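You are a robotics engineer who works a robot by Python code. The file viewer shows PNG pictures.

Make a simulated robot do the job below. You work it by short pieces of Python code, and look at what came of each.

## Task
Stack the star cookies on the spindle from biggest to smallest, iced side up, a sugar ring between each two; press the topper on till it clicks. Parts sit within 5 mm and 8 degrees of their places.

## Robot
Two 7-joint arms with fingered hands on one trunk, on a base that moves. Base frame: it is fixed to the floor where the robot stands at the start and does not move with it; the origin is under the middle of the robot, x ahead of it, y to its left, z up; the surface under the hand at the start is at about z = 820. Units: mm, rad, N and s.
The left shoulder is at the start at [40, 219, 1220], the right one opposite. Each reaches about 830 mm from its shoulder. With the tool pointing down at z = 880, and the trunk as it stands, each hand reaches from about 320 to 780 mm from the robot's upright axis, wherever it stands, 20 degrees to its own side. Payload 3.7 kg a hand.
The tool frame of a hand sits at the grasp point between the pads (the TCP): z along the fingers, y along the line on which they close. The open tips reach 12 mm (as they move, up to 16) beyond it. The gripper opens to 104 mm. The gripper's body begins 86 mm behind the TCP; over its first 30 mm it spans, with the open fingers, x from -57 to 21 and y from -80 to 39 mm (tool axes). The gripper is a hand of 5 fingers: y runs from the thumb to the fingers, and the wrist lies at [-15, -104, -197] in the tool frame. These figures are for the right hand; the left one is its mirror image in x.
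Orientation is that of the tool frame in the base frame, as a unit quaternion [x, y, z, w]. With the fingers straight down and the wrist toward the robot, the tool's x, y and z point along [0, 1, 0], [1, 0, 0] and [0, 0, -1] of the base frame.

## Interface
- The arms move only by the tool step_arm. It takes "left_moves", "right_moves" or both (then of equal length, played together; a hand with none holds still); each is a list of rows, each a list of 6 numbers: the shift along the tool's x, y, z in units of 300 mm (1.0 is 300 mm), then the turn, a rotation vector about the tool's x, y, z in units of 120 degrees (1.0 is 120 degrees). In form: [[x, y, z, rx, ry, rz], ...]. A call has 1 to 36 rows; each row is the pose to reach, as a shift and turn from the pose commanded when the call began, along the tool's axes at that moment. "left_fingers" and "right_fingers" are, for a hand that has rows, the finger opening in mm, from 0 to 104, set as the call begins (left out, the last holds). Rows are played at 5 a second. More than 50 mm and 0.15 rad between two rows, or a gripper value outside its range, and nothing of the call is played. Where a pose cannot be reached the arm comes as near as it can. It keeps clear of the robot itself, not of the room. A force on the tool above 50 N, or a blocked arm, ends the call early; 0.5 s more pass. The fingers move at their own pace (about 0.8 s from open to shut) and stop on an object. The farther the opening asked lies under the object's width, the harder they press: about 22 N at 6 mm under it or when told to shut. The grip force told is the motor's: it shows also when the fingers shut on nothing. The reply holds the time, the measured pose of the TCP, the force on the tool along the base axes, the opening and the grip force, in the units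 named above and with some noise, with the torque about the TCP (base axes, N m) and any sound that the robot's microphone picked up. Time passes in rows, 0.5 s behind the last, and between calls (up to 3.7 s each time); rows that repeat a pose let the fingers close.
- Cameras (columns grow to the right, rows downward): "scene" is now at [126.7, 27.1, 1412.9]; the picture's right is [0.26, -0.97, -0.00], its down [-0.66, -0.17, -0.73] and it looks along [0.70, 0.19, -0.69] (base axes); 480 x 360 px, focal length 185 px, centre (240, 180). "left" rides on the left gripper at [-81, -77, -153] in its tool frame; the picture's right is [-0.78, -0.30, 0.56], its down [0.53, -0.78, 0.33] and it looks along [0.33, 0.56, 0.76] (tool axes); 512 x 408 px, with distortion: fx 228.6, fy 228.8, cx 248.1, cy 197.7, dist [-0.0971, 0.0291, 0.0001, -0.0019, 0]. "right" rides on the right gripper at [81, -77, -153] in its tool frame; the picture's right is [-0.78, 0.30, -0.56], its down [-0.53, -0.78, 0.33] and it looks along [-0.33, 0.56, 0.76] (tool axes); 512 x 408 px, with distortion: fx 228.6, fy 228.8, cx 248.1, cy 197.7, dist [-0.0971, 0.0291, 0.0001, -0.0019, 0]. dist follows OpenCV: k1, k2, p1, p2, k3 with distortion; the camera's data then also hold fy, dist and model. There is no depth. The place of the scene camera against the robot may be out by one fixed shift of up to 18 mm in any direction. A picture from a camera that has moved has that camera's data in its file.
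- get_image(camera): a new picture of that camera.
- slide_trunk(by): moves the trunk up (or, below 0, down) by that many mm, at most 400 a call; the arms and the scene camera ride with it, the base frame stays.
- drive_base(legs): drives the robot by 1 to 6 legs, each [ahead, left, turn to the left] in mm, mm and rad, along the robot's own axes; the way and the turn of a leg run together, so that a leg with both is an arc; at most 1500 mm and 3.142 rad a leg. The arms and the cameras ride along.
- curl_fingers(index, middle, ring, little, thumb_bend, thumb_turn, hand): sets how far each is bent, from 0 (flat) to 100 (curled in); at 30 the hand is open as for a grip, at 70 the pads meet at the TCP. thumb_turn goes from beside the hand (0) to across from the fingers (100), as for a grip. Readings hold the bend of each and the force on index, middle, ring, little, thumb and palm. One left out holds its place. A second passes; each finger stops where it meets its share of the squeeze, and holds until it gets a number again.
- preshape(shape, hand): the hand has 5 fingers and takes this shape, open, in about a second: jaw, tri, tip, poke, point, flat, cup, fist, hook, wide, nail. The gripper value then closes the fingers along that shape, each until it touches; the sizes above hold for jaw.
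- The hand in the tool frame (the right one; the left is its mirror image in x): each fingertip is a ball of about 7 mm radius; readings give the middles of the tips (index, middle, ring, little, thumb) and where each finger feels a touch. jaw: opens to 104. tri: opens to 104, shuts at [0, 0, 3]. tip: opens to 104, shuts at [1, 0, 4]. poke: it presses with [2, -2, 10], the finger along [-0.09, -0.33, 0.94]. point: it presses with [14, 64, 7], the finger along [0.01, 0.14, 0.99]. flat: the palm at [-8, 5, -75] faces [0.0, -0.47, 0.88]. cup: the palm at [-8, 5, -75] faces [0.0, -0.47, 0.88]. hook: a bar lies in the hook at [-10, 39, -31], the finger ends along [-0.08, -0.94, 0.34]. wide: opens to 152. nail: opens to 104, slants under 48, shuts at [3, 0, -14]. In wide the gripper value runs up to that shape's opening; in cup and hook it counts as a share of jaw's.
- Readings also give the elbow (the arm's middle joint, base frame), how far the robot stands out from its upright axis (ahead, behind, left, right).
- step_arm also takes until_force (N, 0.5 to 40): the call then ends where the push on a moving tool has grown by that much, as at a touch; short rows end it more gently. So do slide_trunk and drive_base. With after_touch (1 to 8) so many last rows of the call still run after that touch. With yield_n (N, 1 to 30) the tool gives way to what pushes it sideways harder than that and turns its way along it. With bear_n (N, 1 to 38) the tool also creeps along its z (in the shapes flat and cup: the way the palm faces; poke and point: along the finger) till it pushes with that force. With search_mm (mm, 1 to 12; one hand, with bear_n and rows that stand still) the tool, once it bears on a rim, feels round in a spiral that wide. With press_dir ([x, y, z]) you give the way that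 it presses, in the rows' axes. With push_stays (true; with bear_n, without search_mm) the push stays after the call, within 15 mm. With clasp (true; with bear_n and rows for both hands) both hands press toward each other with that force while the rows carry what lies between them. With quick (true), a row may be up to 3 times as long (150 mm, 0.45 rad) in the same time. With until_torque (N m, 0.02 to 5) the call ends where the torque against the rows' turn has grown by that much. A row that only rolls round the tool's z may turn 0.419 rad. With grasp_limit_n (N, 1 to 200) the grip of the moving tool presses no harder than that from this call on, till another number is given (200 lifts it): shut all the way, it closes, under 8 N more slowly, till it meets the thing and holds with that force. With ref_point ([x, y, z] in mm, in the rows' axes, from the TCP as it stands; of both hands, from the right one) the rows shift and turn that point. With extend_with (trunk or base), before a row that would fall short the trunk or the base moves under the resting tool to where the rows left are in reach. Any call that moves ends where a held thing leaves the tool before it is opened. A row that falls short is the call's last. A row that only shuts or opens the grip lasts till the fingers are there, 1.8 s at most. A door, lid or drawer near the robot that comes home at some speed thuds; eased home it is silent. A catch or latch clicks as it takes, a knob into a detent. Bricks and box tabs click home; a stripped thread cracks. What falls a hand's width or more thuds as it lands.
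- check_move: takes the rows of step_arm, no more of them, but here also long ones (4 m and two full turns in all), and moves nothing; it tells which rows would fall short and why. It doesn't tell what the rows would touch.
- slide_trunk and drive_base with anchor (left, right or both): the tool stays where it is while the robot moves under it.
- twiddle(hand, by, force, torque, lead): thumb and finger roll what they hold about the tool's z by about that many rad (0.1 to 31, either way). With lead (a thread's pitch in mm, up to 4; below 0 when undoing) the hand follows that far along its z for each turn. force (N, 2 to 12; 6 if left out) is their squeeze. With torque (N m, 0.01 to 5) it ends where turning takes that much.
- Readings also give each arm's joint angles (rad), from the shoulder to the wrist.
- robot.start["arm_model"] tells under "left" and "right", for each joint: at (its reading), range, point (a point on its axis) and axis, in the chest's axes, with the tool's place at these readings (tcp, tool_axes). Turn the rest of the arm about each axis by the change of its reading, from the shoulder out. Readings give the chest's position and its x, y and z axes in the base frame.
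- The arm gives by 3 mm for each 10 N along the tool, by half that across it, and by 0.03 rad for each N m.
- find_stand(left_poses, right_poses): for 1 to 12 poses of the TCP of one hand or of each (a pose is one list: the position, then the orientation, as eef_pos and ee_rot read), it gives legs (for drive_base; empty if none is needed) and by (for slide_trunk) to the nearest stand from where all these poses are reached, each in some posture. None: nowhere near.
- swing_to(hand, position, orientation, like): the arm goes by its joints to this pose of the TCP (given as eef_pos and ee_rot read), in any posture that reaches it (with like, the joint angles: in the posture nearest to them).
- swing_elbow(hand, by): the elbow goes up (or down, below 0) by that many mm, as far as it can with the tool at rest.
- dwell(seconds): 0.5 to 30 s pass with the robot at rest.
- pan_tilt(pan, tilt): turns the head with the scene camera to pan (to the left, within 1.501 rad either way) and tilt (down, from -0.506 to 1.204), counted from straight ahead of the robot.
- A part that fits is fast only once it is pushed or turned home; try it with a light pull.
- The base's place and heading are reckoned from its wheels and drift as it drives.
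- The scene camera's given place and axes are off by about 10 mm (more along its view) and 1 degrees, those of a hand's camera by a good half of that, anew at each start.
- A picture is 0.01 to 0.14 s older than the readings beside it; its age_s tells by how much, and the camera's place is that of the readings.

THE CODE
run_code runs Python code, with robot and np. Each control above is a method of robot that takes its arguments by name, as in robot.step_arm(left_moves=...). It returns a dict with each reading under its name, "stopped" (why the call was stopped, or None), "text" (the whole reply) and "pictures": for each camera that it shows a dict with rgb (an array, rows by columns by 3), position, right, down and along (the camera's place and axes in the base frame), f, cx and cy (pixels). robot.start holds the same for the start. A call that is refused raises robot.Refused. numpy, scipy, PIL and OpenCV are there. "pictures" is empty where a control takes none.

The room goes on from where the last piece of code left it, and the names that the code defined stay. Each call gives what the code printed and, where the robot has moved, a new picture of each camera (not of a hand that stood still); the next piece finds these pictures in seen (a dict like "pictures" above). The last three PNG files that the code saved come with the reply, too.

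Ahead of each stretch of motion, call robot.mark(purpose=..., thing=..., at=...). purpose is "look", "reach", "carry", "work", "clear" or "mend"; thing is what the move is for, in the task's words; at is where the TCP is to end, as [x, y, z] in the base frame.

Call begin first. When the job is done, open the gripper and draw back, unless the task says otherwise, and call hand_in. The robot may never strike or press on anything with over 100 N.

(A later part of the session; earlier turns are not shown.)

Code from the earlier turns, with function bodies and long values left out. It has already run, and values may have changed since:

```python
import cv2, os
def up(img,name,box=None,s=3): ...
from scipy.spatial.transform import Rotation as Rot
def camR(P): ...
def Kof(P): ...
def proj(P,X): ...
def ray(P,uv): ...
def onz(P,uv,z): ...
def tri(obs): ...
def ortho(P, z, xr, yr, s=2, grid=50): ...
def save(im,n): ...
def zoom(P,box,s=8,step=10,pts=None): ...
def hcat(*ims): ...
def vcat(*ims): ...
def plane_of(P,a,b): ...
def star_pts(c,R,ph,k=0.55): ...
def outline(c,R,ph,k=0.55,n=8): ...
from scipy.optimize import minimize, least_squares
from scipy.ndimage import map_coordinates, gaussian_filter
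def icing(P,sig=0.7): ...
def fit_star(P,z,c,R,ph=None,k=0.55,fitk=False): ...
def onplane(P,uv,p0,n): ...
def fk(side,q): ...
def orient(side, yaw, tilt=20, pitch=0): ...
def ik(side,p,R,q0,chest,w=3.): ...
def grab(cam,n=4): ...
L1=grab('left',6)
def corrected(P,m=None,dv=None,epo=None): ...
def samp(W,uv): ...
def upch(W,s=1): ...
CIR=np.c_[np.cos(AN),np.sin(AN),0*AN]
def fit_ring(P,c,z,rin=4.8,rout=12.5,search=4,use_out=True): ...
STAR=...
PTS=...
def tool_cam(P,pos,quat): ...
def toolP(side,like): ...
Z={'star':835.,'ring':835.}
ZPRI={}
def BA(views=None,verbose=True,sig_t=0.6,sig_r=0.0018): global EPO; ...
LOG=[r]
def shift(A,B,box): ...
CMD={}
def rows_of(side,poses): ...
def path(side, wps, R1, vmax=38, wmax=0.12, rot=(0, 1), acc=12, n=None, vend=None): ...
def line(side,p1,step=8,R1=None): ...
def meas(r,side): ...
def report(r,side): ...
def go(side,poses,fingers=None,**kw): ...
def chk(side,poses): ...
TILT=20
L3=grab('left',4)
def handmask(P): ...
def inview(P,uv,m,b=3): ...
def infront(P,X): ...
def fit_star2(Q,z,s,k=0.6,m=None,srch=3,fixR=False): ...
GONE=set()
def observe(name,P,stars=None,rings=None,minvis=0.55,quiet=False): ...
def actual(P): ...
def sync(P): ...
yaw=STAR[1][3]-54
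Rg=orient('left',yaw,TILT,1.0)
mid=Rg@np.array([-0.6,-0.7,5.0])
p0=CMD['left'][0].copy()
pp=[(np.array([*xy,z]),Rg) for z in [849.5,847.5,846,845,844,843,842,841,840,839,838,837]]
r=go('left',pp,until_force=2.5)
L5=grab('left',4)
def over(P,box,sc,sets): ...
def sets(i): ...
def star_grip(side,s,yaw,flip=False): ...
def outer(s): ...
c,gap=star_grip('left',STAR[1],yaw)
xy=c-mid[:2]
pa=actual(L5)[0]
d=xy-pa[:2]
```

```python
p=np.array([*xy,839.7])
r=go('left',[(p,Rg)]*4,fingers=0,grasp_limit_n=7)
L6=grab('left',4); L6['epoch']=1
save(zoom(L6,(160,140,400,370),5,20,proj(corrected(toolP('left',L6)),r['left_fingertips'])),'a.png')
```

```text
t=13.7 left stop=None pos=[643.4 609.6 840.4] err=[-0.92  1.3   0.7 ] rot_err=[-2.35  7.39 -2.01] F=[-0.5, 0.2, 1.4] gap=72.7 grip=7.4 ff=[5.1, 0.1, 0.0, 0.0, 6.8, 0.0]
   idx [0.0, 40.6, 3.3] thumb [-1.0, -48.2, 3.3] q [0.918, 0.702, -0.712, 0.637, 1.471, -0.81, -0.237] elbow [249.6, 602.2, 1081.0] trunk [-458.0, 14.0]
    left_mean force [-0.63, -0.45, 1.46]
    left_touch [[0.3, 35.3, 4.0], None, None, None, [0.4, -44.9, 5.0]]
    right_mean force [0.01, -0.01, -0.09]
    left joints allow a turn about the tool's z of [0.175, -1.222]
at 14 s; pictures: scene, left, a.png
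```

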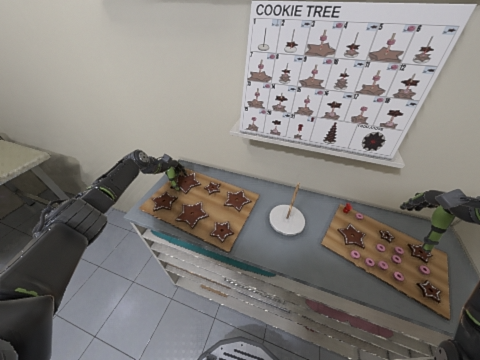

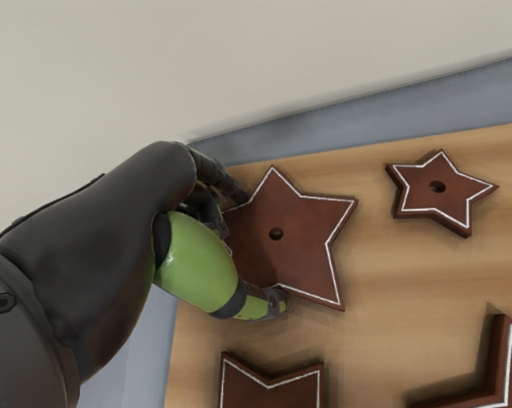

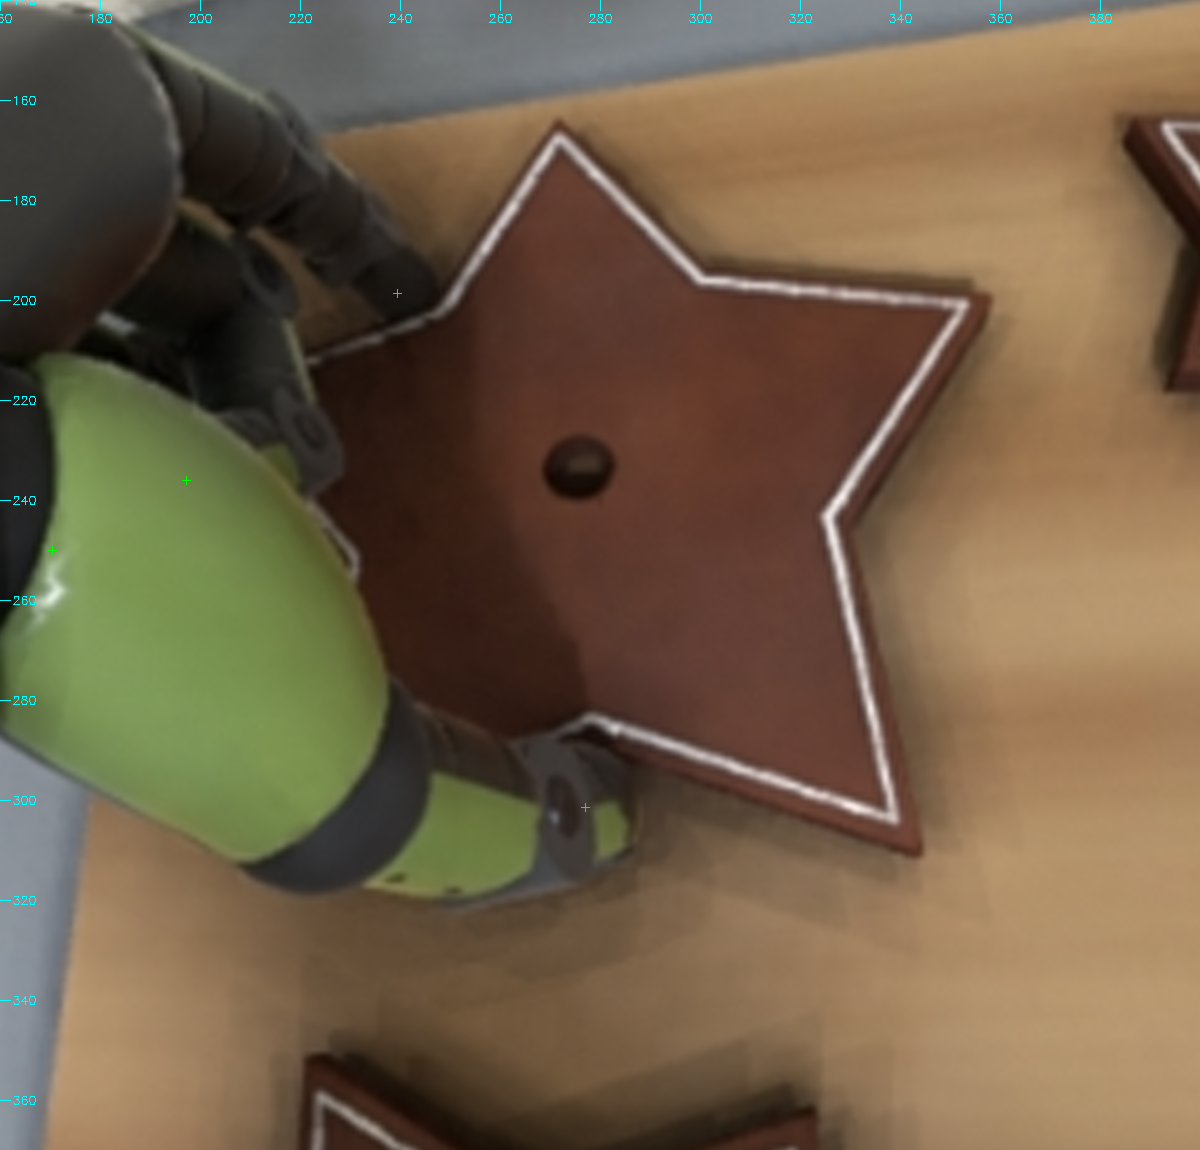

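```python
robot.mark(purpose='mend',thing='biggest star cookie',at=[*xy,837.2])
Rg=orient('left',yaw,TILT,0.4)
p=np.array([xy[0]-0.5,xy[1]-0.8,837.0])
r=go('left',[(CMD['left'][0],CMD['left'][1]),(p+[0,0,1],Rg),(p,Rg)],fingers=84)
r=go('left',[(p,Rg)]*3,fingers=0,grasp_limit_n=7)
L6=grab('left',4); L6['epoch']=1
save(zoom(L6,(160,140,400,370),5,20,proj(corrected(toolP('left',L6)),r['left_fingertips'])),'a.png')
print(actual(L6)[0])
```

```text
t=15.4 left stop=None pos=[642.2 609.5 838.7] err=[-1.62  2.    1.7 ] rot_err=[ 1.41 -0.09 -2.46] F=[-0.1, -0.4, 4.0] gap=80.5 grip=0.0 ff=[1.6, 0.0, 0.0, 0.0, 1.6, 0.1]
   idx [-0.5, 45.5, 4.5] thumb [-1.6, -53.1, 2.0] q [0.916, 0.702, -0.714, 0.642, 1.464, -0.808, -0.229] elbow [252.3, 600.1, 1082.1] trunk [-458.0, 14.0]
    left_touch [[4.8, 49.6, 9.5], None, None, None, [4.6, -57.4, 9.7]]
    left joints allow a turn about the tool's z of [0.175, -1.222]
t=16.5 left stop=None pos=[642.3 608.9 838.7] err=[-1.52  1.4   1.7 ] rot_err=[-1.79  2.77 -1.52] F=[0.0, 0.2, 4.5] gap=70.9 grip=6.5 ff=[7.3, 0.0, 0.1, 0.0, 9.5, 0.0]
   idx [0.1, 41.3, 3.8] thumb [-0.6, -47.0, 3.3] q [0.922, 0.7, -0.716, 0.639, 1.464, -0.812, -0.229] elbow [248.4, 597.2, 1082.3] trunk [-458.0, 14.0]
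    left_mean force [-0.53, 0.59, 3.61]
    left_touch [[-0.3, 37.2, 4.8], None, None, None, [0.9, -44.0, 5.3]]
    right_mean force [-0.09, 0.39, 0.05]
    left joints allow a turn about the tool's z of [0.175, -1.222]
[641.19 609.29 838.94]
at 16 s; pictures: scene, a.png
```

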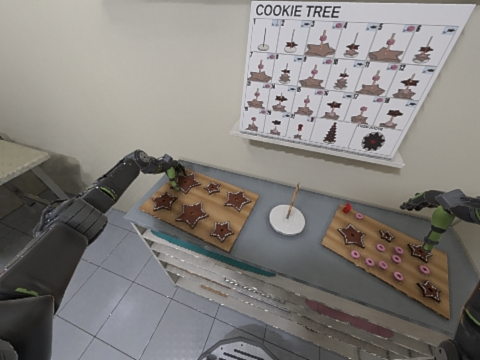

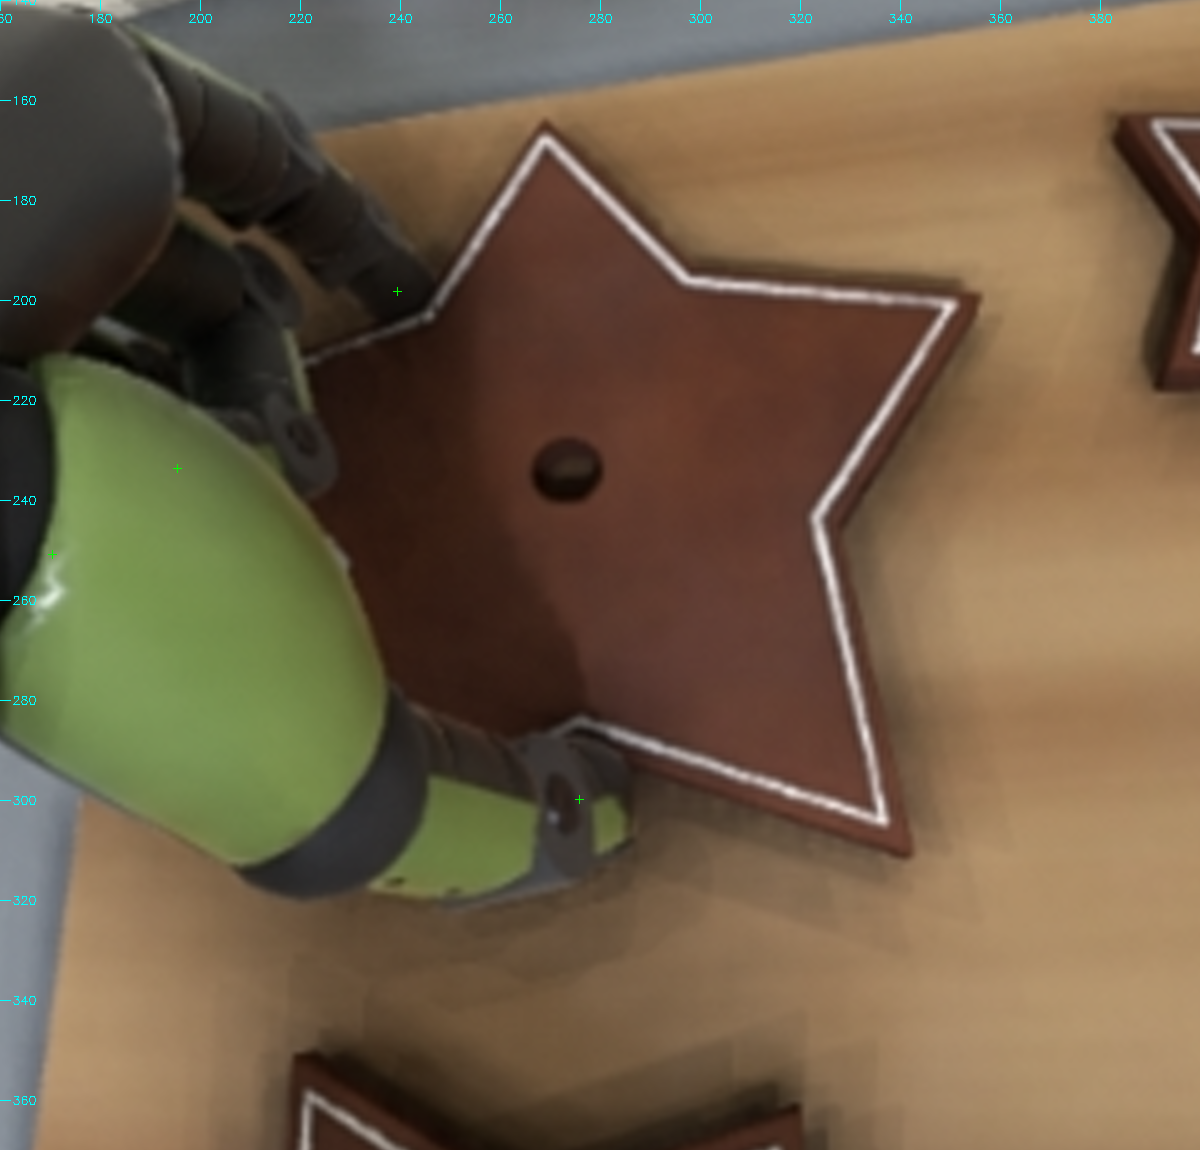

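```python
def fit_held(P,X0,Rs0,Rr,m=None,k=0.6,verbose=True,fixR=True):
    # star in the tool frame: centre X0, rotation Rs0 (z up = iced side), icing radius Rr
    T=corrected(toolP(P['cam'],P)); m=handmask(P) if m is None else m
    o=np.c_[outline((0,0),Rr,0,k,14),np.zeros(140)]
    ok=inview(T,proj(T,X0+o@Rs0.T),m); o=o[ok]
    Ws=[icing(P,1.6),icing(P,0.8)]
    G=gaussian_filter(P['rgb'][...,0].astype(float),0.6)
    def pose(p): return X0+p[:3],Rs0@Rot.from_rotvec(p[3:]/40).as_matrix()
    def sc(p,W):
        X,R=pose(p); uv=proj(T,X+o@R.T)
        return -np.mean(map_coordinates(W,[uv[:,1],uv[:,0]],order=2,mode='nearest',prefilter=False))
    g=np.arange(-4.5,4.6,1.5)
    p=min((np.r_[Rs0@[a,b,0],0,0,c] for a in g for b in g for c in (-3,0,3)),key=lambda p:sc(p,Ws[0]))
    for W in Ws+[Ws[1]]:
        r=minimize(sc,p,args=(W,),method='Nelder-Mead',options=dict(xatol=.005,fatol=1e-4,maxfev=3000,initial_simplex=np.vstack([p,p+np.eye(6)*.7]))); p=r.x
    X,R=pose(p)
    if verbose: print('held',X,'shift',Rs0.T@p[:3],'rot deg',np.degrees(p[3:]/40),round(r.fun,1),ok.mean().round(2))
    return X,R
def held_init(P,i):
    p,R=actual(P); s=STAR[i]
    return R.T@(np.array([s[0],s[1],Z['star']])-p),R.T@Rot.from_euler('z',s[3],degrees=True).as_matrix()
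def show_held(P,X,R,Rr,box=(170,140,390,350),sc=5,extra=None):
    T=corrected(toolP(P['cam'],P)); V=np.c_[star_pts((0,0),Rr,0,.6),np.zeros(10)]
    pts=proj(T,np.vstack([X+V@R.T,X+5.5*CIR[::6]@R.T]))
    if extra is not None: pts=np.vstack([pts,extra])
    return zoom(P,box,sc,20,pts)
X0,Rs0=held_init(L6,1); X1,Rs1=fit_held(L6,X0,Rs0,STAR[1][2])
GONE.add(('star',1))
robot.mark(purpose='carry',thing='biggest star cookie',at=[560,160,846])
p=CMD['left'][0]
r=go('left',[(p+[0,0,dz],Rg) for dz in (2,6,13,21,27,30)])
L7=grab('left',4); L7['epoch']=1
X2,Rs2=fit_held(L7,X1,Rs1,STAR[1][2])
save(show_held(L7,X2,Rs2,STAR[1][2]),'a.png')
print('normal',actual(L7)[1]@Rs2[:,2]*57.3)
```

```text
held [-15.06  -2.17   7.62] shift [-1.09  4.8  -0.07] rot deg [0.18 0.18 0.82] -47.3 0.61
t=18.1 left stop=None pos=[641.1 608.7 868.2] err=[-2.72  1.2   1.2 ] rot_err=[-1.79  2.77 -1.52] F=[0.3, -0.2, -0.9] gap=71.1 grip=7.0 ff=[7.5, 0.1, 0.0, 0.0, 7.4, 0.0]
   idx [0.1, 41.3, 3.8] thumb [-0.6, -47.0, 3.3] q [0.922, 0.761, -0.726, 0.768, 1.422, -0.85, -0.113] elbow [241.3, 614.5, 1086.6] trunk [-458.0, 14.0]
    left_touch [[-1.0, 35.9, 3.7], None, None, None, [0.2, -42.1, 2.8]]
    left joints allow a turn about the tool's z of [0.349, -1.396]
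held [-14.71  -2.06   8.73] shift [ 0.03 -0.13 -1.17] rot deg [ 2.15 -3.16 -0.56] -47.4 0.63
normal [ 0.49 -3.74 57.18]
at 18 s; pictures: scene, left, a.png
```

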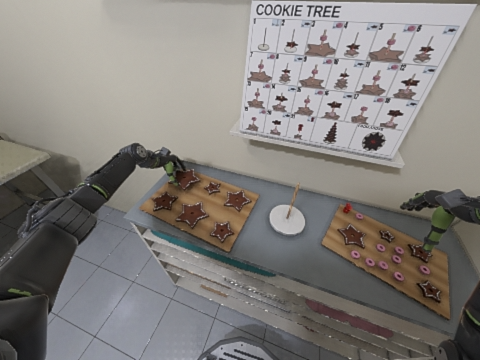

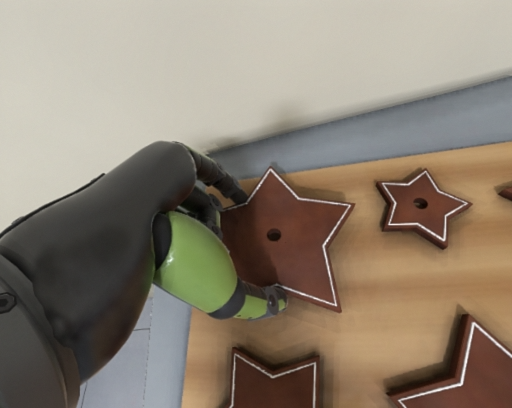

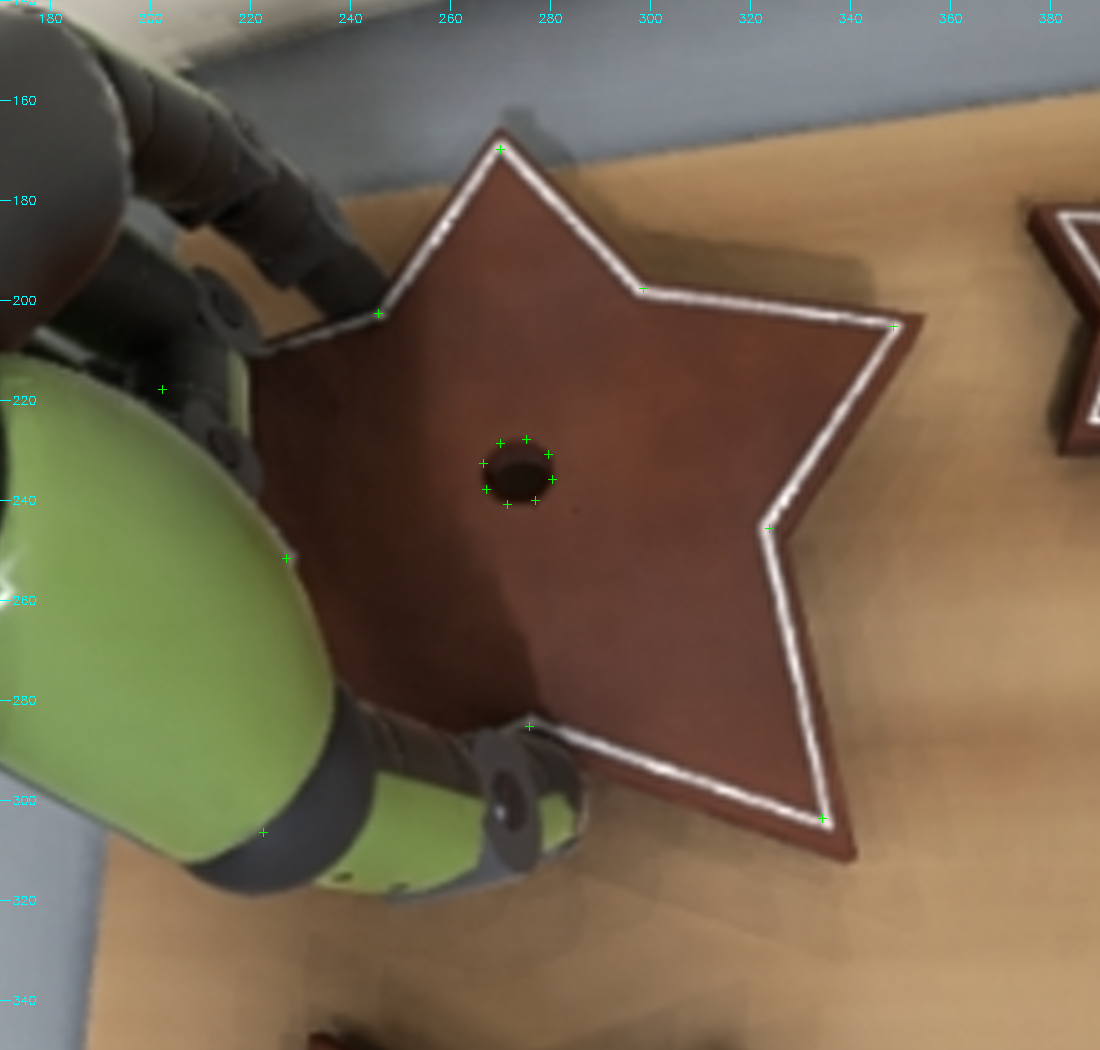

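```python
r=robot.dwell(seconds=1.0); LOG.append(r); report(r,'left')
L8=grab('left',4); L8['epoch']=1
for k in (0.6,0.585,0.57):
    X3,Rs3=fit_held(L8,X2,Rs2,STAR[1][2]*(1+(0.6-k)*0.8),k=k)
print(actual(L7)[0],actual(L8)[0])
```

```text
t=19.1 left stop=None pos=[641.1 608.6 867.9] err=[-2.72  1.1   0.9 ] rot_err=[-1.79  2.77 -1.52] F=[1.1, 0.2, 0.3] gap=71.1 grip=7.4 ff=[7.5, 0.0, 0.0, 0.1, 7.4, 0.0]
   idx [0.1, 41.3, 3.8] thumb [-0.6, -47.0, 3.3] q [0.922, 0.759, -0.726, 0.766, 1.424, -0.85, -0.115] elbow [241.3, 614.5, 1086.6] trunk [-458.0, 14.0]
    left_mean force [-0.18, 0.14, -0.49]
    left_touch [[-1.0, 36.0, 3.9], None, None, None, [0.0, -41.5, 3.6]]
    right_mean force [-0.21, 0.44, -0.11]
held [-14.69  -2.06   8.83] shift [-0.01 -0.01 -0.1 ] rot deg [-0.04 -0.15  0.02] -46.0 0.63
held [-14.84  -2.08   8.55] shift [-0.05 -0.    0.21] rot deg [ 0.31 -0.38 -0.  ] -50.1 0.64
held [-14.91  -2.11   8.58] shift [-0.12 -0.03  0.22] rot deg [ 0.27 -0.75  0.06] -48.9 0.64
[643.08 607.66 868.84] [643.08 607.54 868.52]
at 19 s; pictures: scene
```

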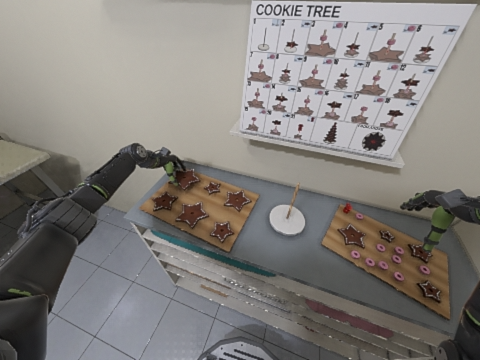

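```python
def Rz(d): return Rot.from_euler('z',d,degrees=True).as_matrix()
def yaw_of(R): return np.degrees(np.arctan2(R[1,1],R[0,1]))
def place_R(Rs,Phi,want):
    c=[Rz(Phi+72*k)@Rs.T for k in range(5)]
    return min(c,key=lambda R:abs((yaw_of(R)-want+180)%360-180))
Xh,Rsh=fit_held(L8,X2,Rs2,STAR[1][2]*1.012,k=0.585)
Rp=place_R(Rsh,70,16); print(yaw_of(Rp),Rp@[0,0,-1], Rp@Xh, np.round(PTS['ledgeRb'],0))
CMD['left']=(actual(L8)[0],CMD['left'][1])
tgt=np.array([552,245,1036.])-Rp@Xh
pp=path('left',[[625,595,930],[545,450,1030],tgt],Rp,vmax=34,acc=8)
print(np.array([p for p,_ in pp])); chk('left',pp)
```

```text
held [-14.84  -2.08   8.55] shift [-0.05 -0.    0.21] rot deg [ 0.31 -0.38 -0.  ] -50.1 0.64
15.996955714529458 [-0.12  0.39  0.91] [  2.71 -16.95  -1.72] [ 589.  -95. 1106.]
[[ 642.25  606.9   871.23]
 [ 641.03  605.8   874.91]
 [ 639.03  603.69  880.39]
 [ 635.87  599.79  888.17]
 [ 631.25  593.24  898.36]
 [ 625.06  583.29  910.74]
 [ 617.38  569.43  924.86]
 [ 608.52  551.48  940.11]
 [ 598.92  529.61  955.79]
 [ 589.13  504.3   971.21]
 [ 579.74  476.31  985.67]
 [ 571.26  446.66  998.61]
 [ 564.1   416.51 1009.6 ]
 [ 558.48  387.11 1018.45]
 [ 554.42  359.63 1025.16]
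 [ 551.76  335.07 1029.95]
 [ 550.22  314.15 1033.16]
 [ 549.46  297.22 1035.17]
 [ 549.17  284.31 1036.36]
 [ 549.13  275.08 1037.03]
 [ 549.17  268.88 1037.4 ]
 [ 549.23  264.85 1037.6 ]
 [ 549.29  261.95 1037.72]]
23 every row is in reach
left fingertips at the last pose, as now bent (base frame): [[588.0, 273.0, 1034.0], [537.0, 294.0, 1087.0], [530.0, 309.0, 1086.0], [525.0, 322.0, 1086.0], [504.0, 248.0, 1034.0]]
at 19 s; pictures: scene
```

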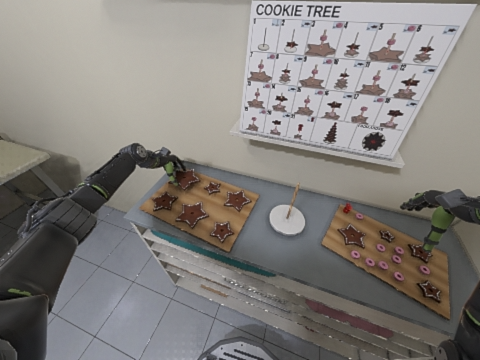

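```python
r=go('left',pp)
L9=grab('left',6); L9['epoch']=1; L9['obs']={}
Xh,Rsh=fit_held(L9,Xh,Rsh,STAR[1][2]*1.012,k=0.585)
Q=corrected(L9); print(actual(L9)[0])
save(zoom(L9,(0,0,512,408),3,20,proj(Q,[PTS['tip'],PTS['foot']])),'a.png')
t=proj(Q,[PTS['tip']])[0]; save(zoom(L9,(t[0]-50,t[1]-20,t[0]+40,t[1]+80),10,10,t),'b.png')
```

```text
t=24.7 left stop=None pos=[ 547.8  263.3 1036.8] err=[-1.49  1.35 -0.92] rot_err=[-1.25  3.75 -2.64] F=[0.3, 0.4, -0.9] gap=71.6 grip=7.1 ff=[7.4, 0.0, 0.0, 0.1, 7.2, 0.0]
   idx [0.1, 41.3, 3.8] thumb [0.3, -47.2, 3.0] q [1.042, 0.559, -0.923, 1.909, 0.653, -1.501, 1.436] elbow [284.8, 560.6, 1092.6] trunk [-458.0, 14.0]
    left_touch [[0.5, 36.2, 3.6], None, None, None, [-0.3, -41.7, 2.7]]
    left joints allow a turn about the tool's z of [3.84, -1.92]
held [-13.94  -1.67   9.66] shift [ 0.54 -0.13 -1.37] rot deg [ 1.77 -2.64  0.13] -32.4 0.64
[ 547.99  263.89 1035.94]
at 25 s; pictures: scene, left, a.png, b.png
```

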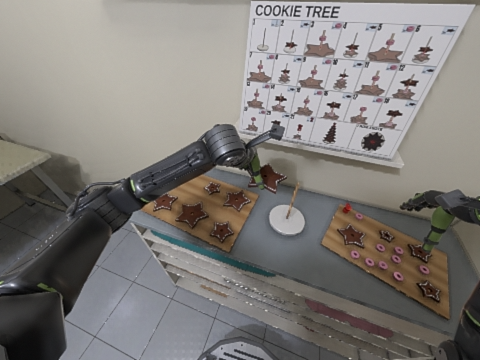

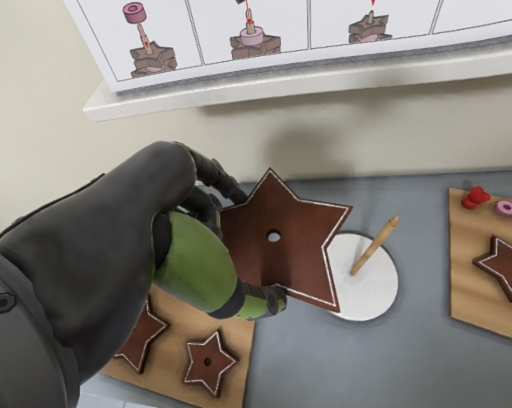

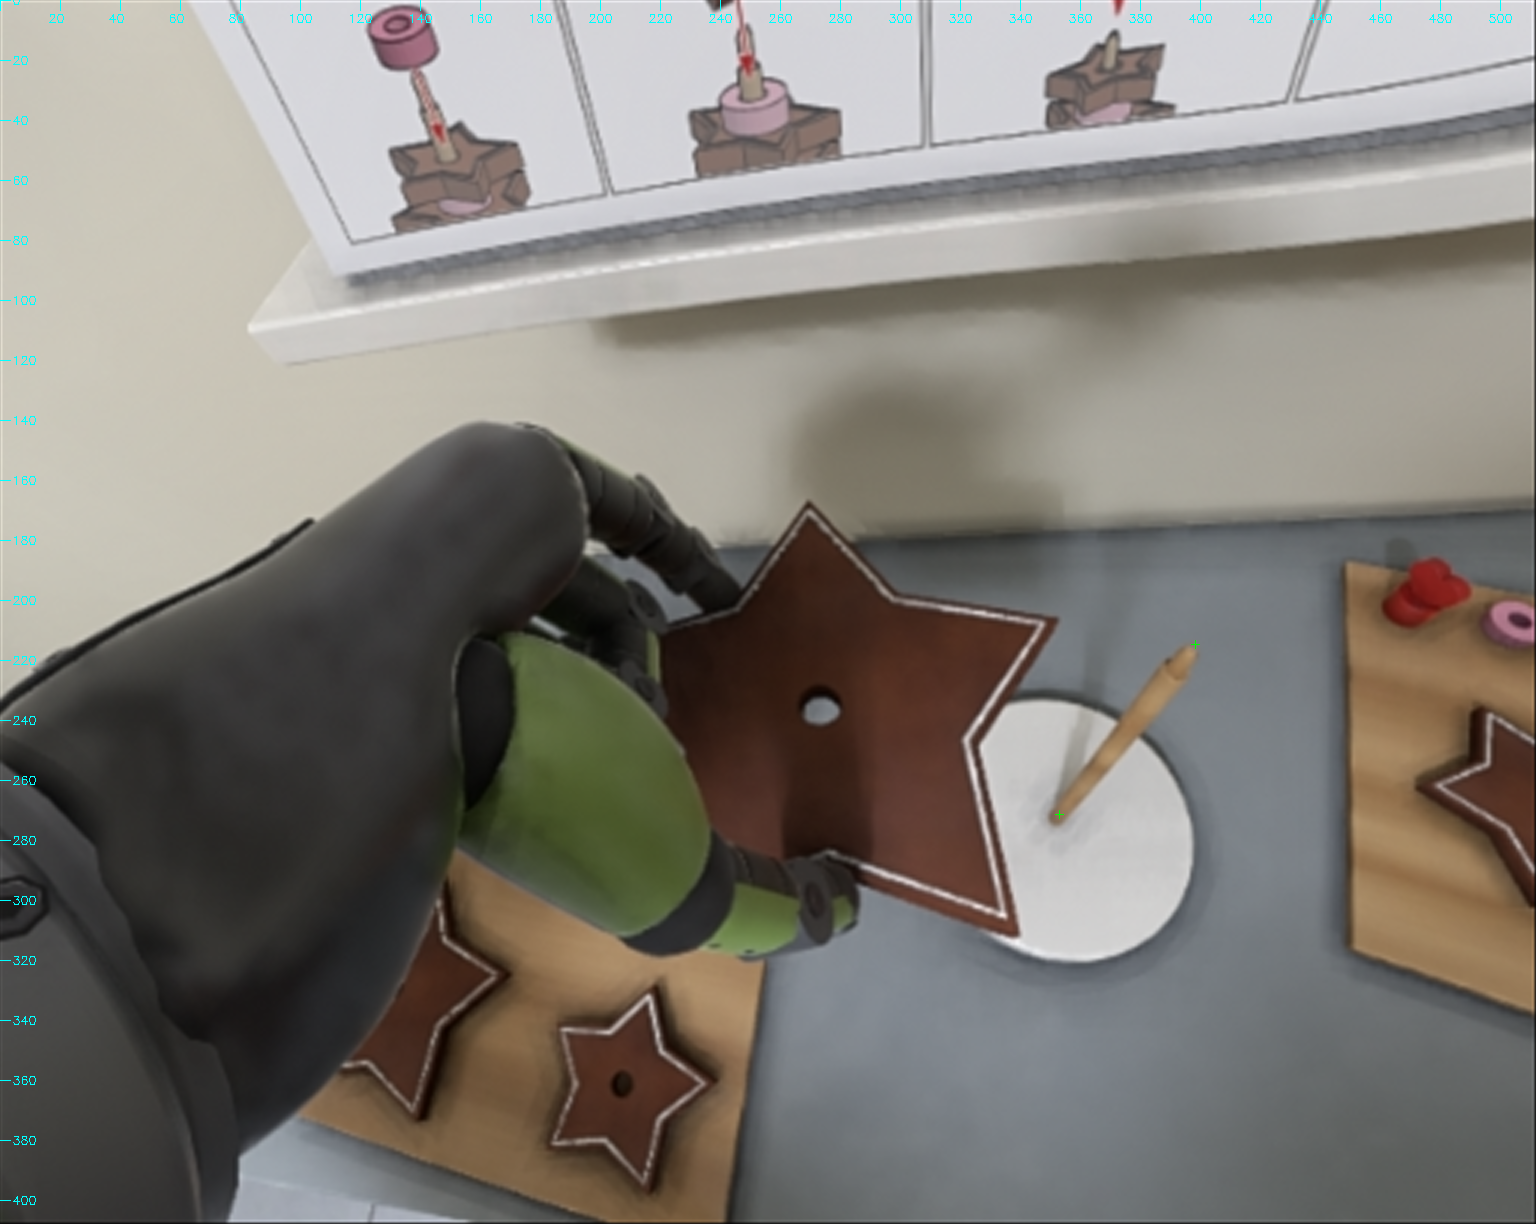

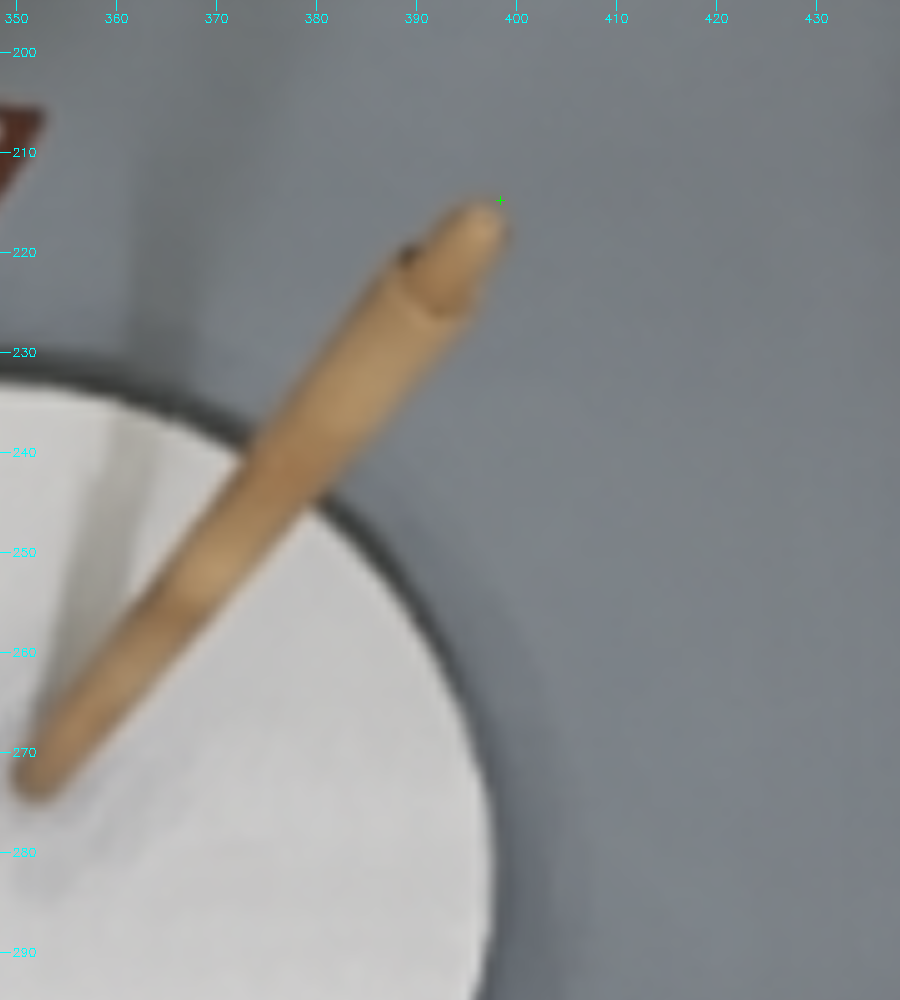

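```python
PTS['sh']=[562,144,1007]
L9['obs'].update({('pt','tip'):np.array([[396.9,216.0]]),('pt','sh'):np.array([[392.0,222.7]]),('pt','foot'):np.array([[352.3,272.2]]),
   ('pt','ledgeLt'):np.array([[82.7,109.3]]),('pt','ledgeLb'):np.array([[96,121.8]]),('pt','bR2'):np.array([[448.7,187.0]]),('pt','bR1'):np.array([[450.3,315.7]])})
L1['obs'].update({('pt','ledgeLt'):np.array([[163.2,120.3]]),('pt','ledgeLb'):np.array([[171.3,126]]),('pt','sh'):np.array([[412.6,80.2]])})
observe('L9',L9,stars=[6],rings=[])
BA()
for k in ('tip','sh','foot','ledgeLt','ledgeLb','ledgeRt','ledgeRb'): print(k,np.array(PTS[k]))
Q=corrected(L9)
print(actual(L9)[0])
sets_=[(np.array([*PTS['tip'][:2],z])+rr*CIR[::3],col) for z,rr,col in ((PTS['sh'][2],3.5,(0,255,0)),(PTS['foot'][2],3.5,(0,255,0)),(PTS['foot'][2],66,(255,0,0)),(PTS['tip'][2],1,(0,0,255)))]
save(hcat(over(L9,(320,205,410,325),9,sets_),over(L1,(365,60,470,205),7,sets_)),'a.png')
```

```text
L9 star 6 [-1.22  1.74  0.01 -0.17] -33.2 1.0
chi2/n 0.18260367238463296 Z [837.01 836.22] [0.63 0.71] epo [ 0.09 -1.13  0.58]
left [-3.67  2.34 11.85 -1.07  0.88 -1.28] [0.67 0.61 0.9  0.52 0.52 0.56]
right [-0.58  0.38  2.61 -0.06 -0.09  1.17] [0.88 0.84 1.11 0.92 0.86 0.64]
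scene [-9.98 -4.28 12.42 -4.22  6.5  -0.13] [1.71 1.93 1.17 0.88 0.69 0.56]
S0 [ 0.08  0.04  0.11 -0.08  0.09 -0.09] rms 0.2
L0 [-0.09 -0.03 -0.23  0.03  0.32  0.27] rms 0.17
R0 [ 0.01 -0.05  0.21  0.15  0.04 -0.05] rms 0.1
S1 [-0.06 -0.   -0.13 -0.04 -0.02 -0.01] rms 0.21
L1 [-0.2   0.08 -0.31 -0.25 -0.21 -0.01] rms 0.2
R1 [-0.13  0.08 -0.46 -0.09 -0.04 -0.02] rms 0.12
L3 [ 0.17 -0.15 -0.23  0.09  0.07 -0.08] rms 0.06
L4 [-0.43  0.46  0.26  0.09  0.06 -0.1 ] rms 0.05
L5 [ 0.19  0.3  -0.06  0.17 -0.   -0.04] rms 0.04
L9 [ 0.47 -0.72  0.23 -0.26 -0.25  0.02] rms 0.18
tip [ 561.92  144.5  1018.83]
sh [ 560.01  146.45 1010.81]
foot [561.91 144.5  835.22]
ledgeLt [ 633.94  380.17 1117.37]
ledgeLb [ 638.13  382.21 1102.36]
ledgeRt [ 592.58  -95.75 1117.17]
ledgeRb [ 589.05  -94.71 1106.27]
[ 548.48  263.15 1036.14]
at 25 s; pictures: a.png
```

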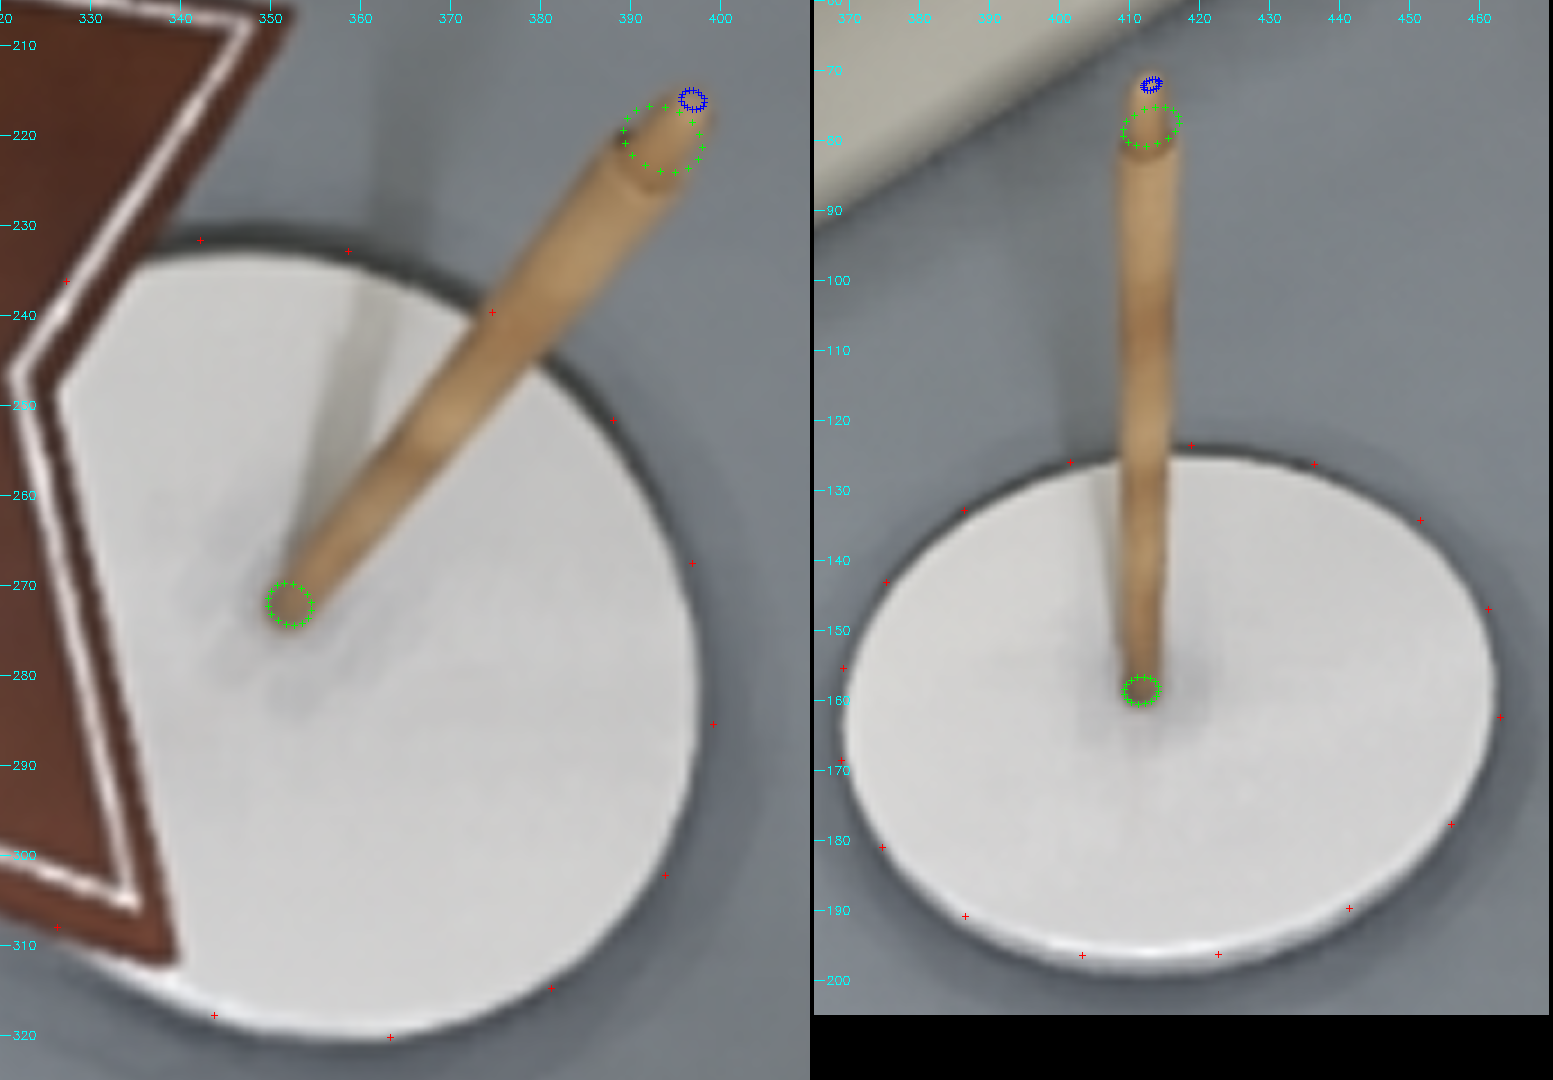

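```python
Xh,Rsh=fit_held(L9,Xh,Rsh,STAR[1][2]*1.012,k=0.585)
sync(L9)
SP=np.array(PTS['tip'][:2])
Rp=place_R(Rsh,70,16); print(Rp@[0,0,-1],Rp@Xh)
tgt=np.array([*SP,1032.])-Rp@Xh
pp=path('left',[CMD['left'][0]+[4,-50,2],tgt+[0,15,4],tgt],Rp,vmax=25,acc=7)
r=go('left',pp)
L10=grab('left',6); L10['epoch']=1; L10['obs']={}
Xh,Rsh=fit_held(L10,Xh,Rsh,STAR[1][2]*1.012,k=0.585)
pa,Ra=actual(L10); print('hole',pa+Ra@Xh,'normal',Ra@Rsh[:,2]*57.3)
Q=corrected(L10)
save(zoom(L10,(0,0,512,408),3,20,proj(Q,[PTS[k] for k in PTS])),'a.png')
save(show_held(L10,Xh,Rsh,STAR[1][2]*1.012,(250,215,300,260),16,proj(Q,[PTS['tip']])),'b.png')
```

```text
held [-14.09  -1.79   9.73] shift [-0.21 -0.    0.  ] rot deg [-0.05 -0.01 -0.03] -32.6 0.63
sync left [-0.81  1.2  -1.59] [-0.47  2.77  1.7 ]
[-0.13  0.44  0.89] [  2.95 -16.83  -2.17]
t=27.0 left stop=None pos=[ 558.2  161.5 1036.2] err=[-0.77  0.18  2.03] rot_err=[3.19 2.34 0.41] F=[-0.6, 0.6, 0.5] gap=70.8 grip=6.9 ff=[7.3, 0.0, 0.0, 0.0, 7.3, 0.0]
   idx [0.1, 41.3, 3.8] thumb [-0.8, -46.8, 3.0] q [1.093, 0.295, -1.018, 1.754, 0.524, -1.51, 1.55] elbow [317.3, 480.9, 1088.3] trunk [-458.0, 14.0]
    left_touch [[-0.1, 36.4, 4.1], None, None, None, [-1.6, -40.8, 2.8]]
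    left joints allow a turn about the tool's z of [3.142, -2.094]
held [-14.64  -1.69   9.62] shift [-0.3  -0.33  0.36] rot deg [0.7  0.22 0.44] -32.1 0.63
hole [ 562.1   144.61 1033.27] normal [ 0.84 -0.07 57.29]
at 27 s; pictures: scene, left, a.png, b.png
```

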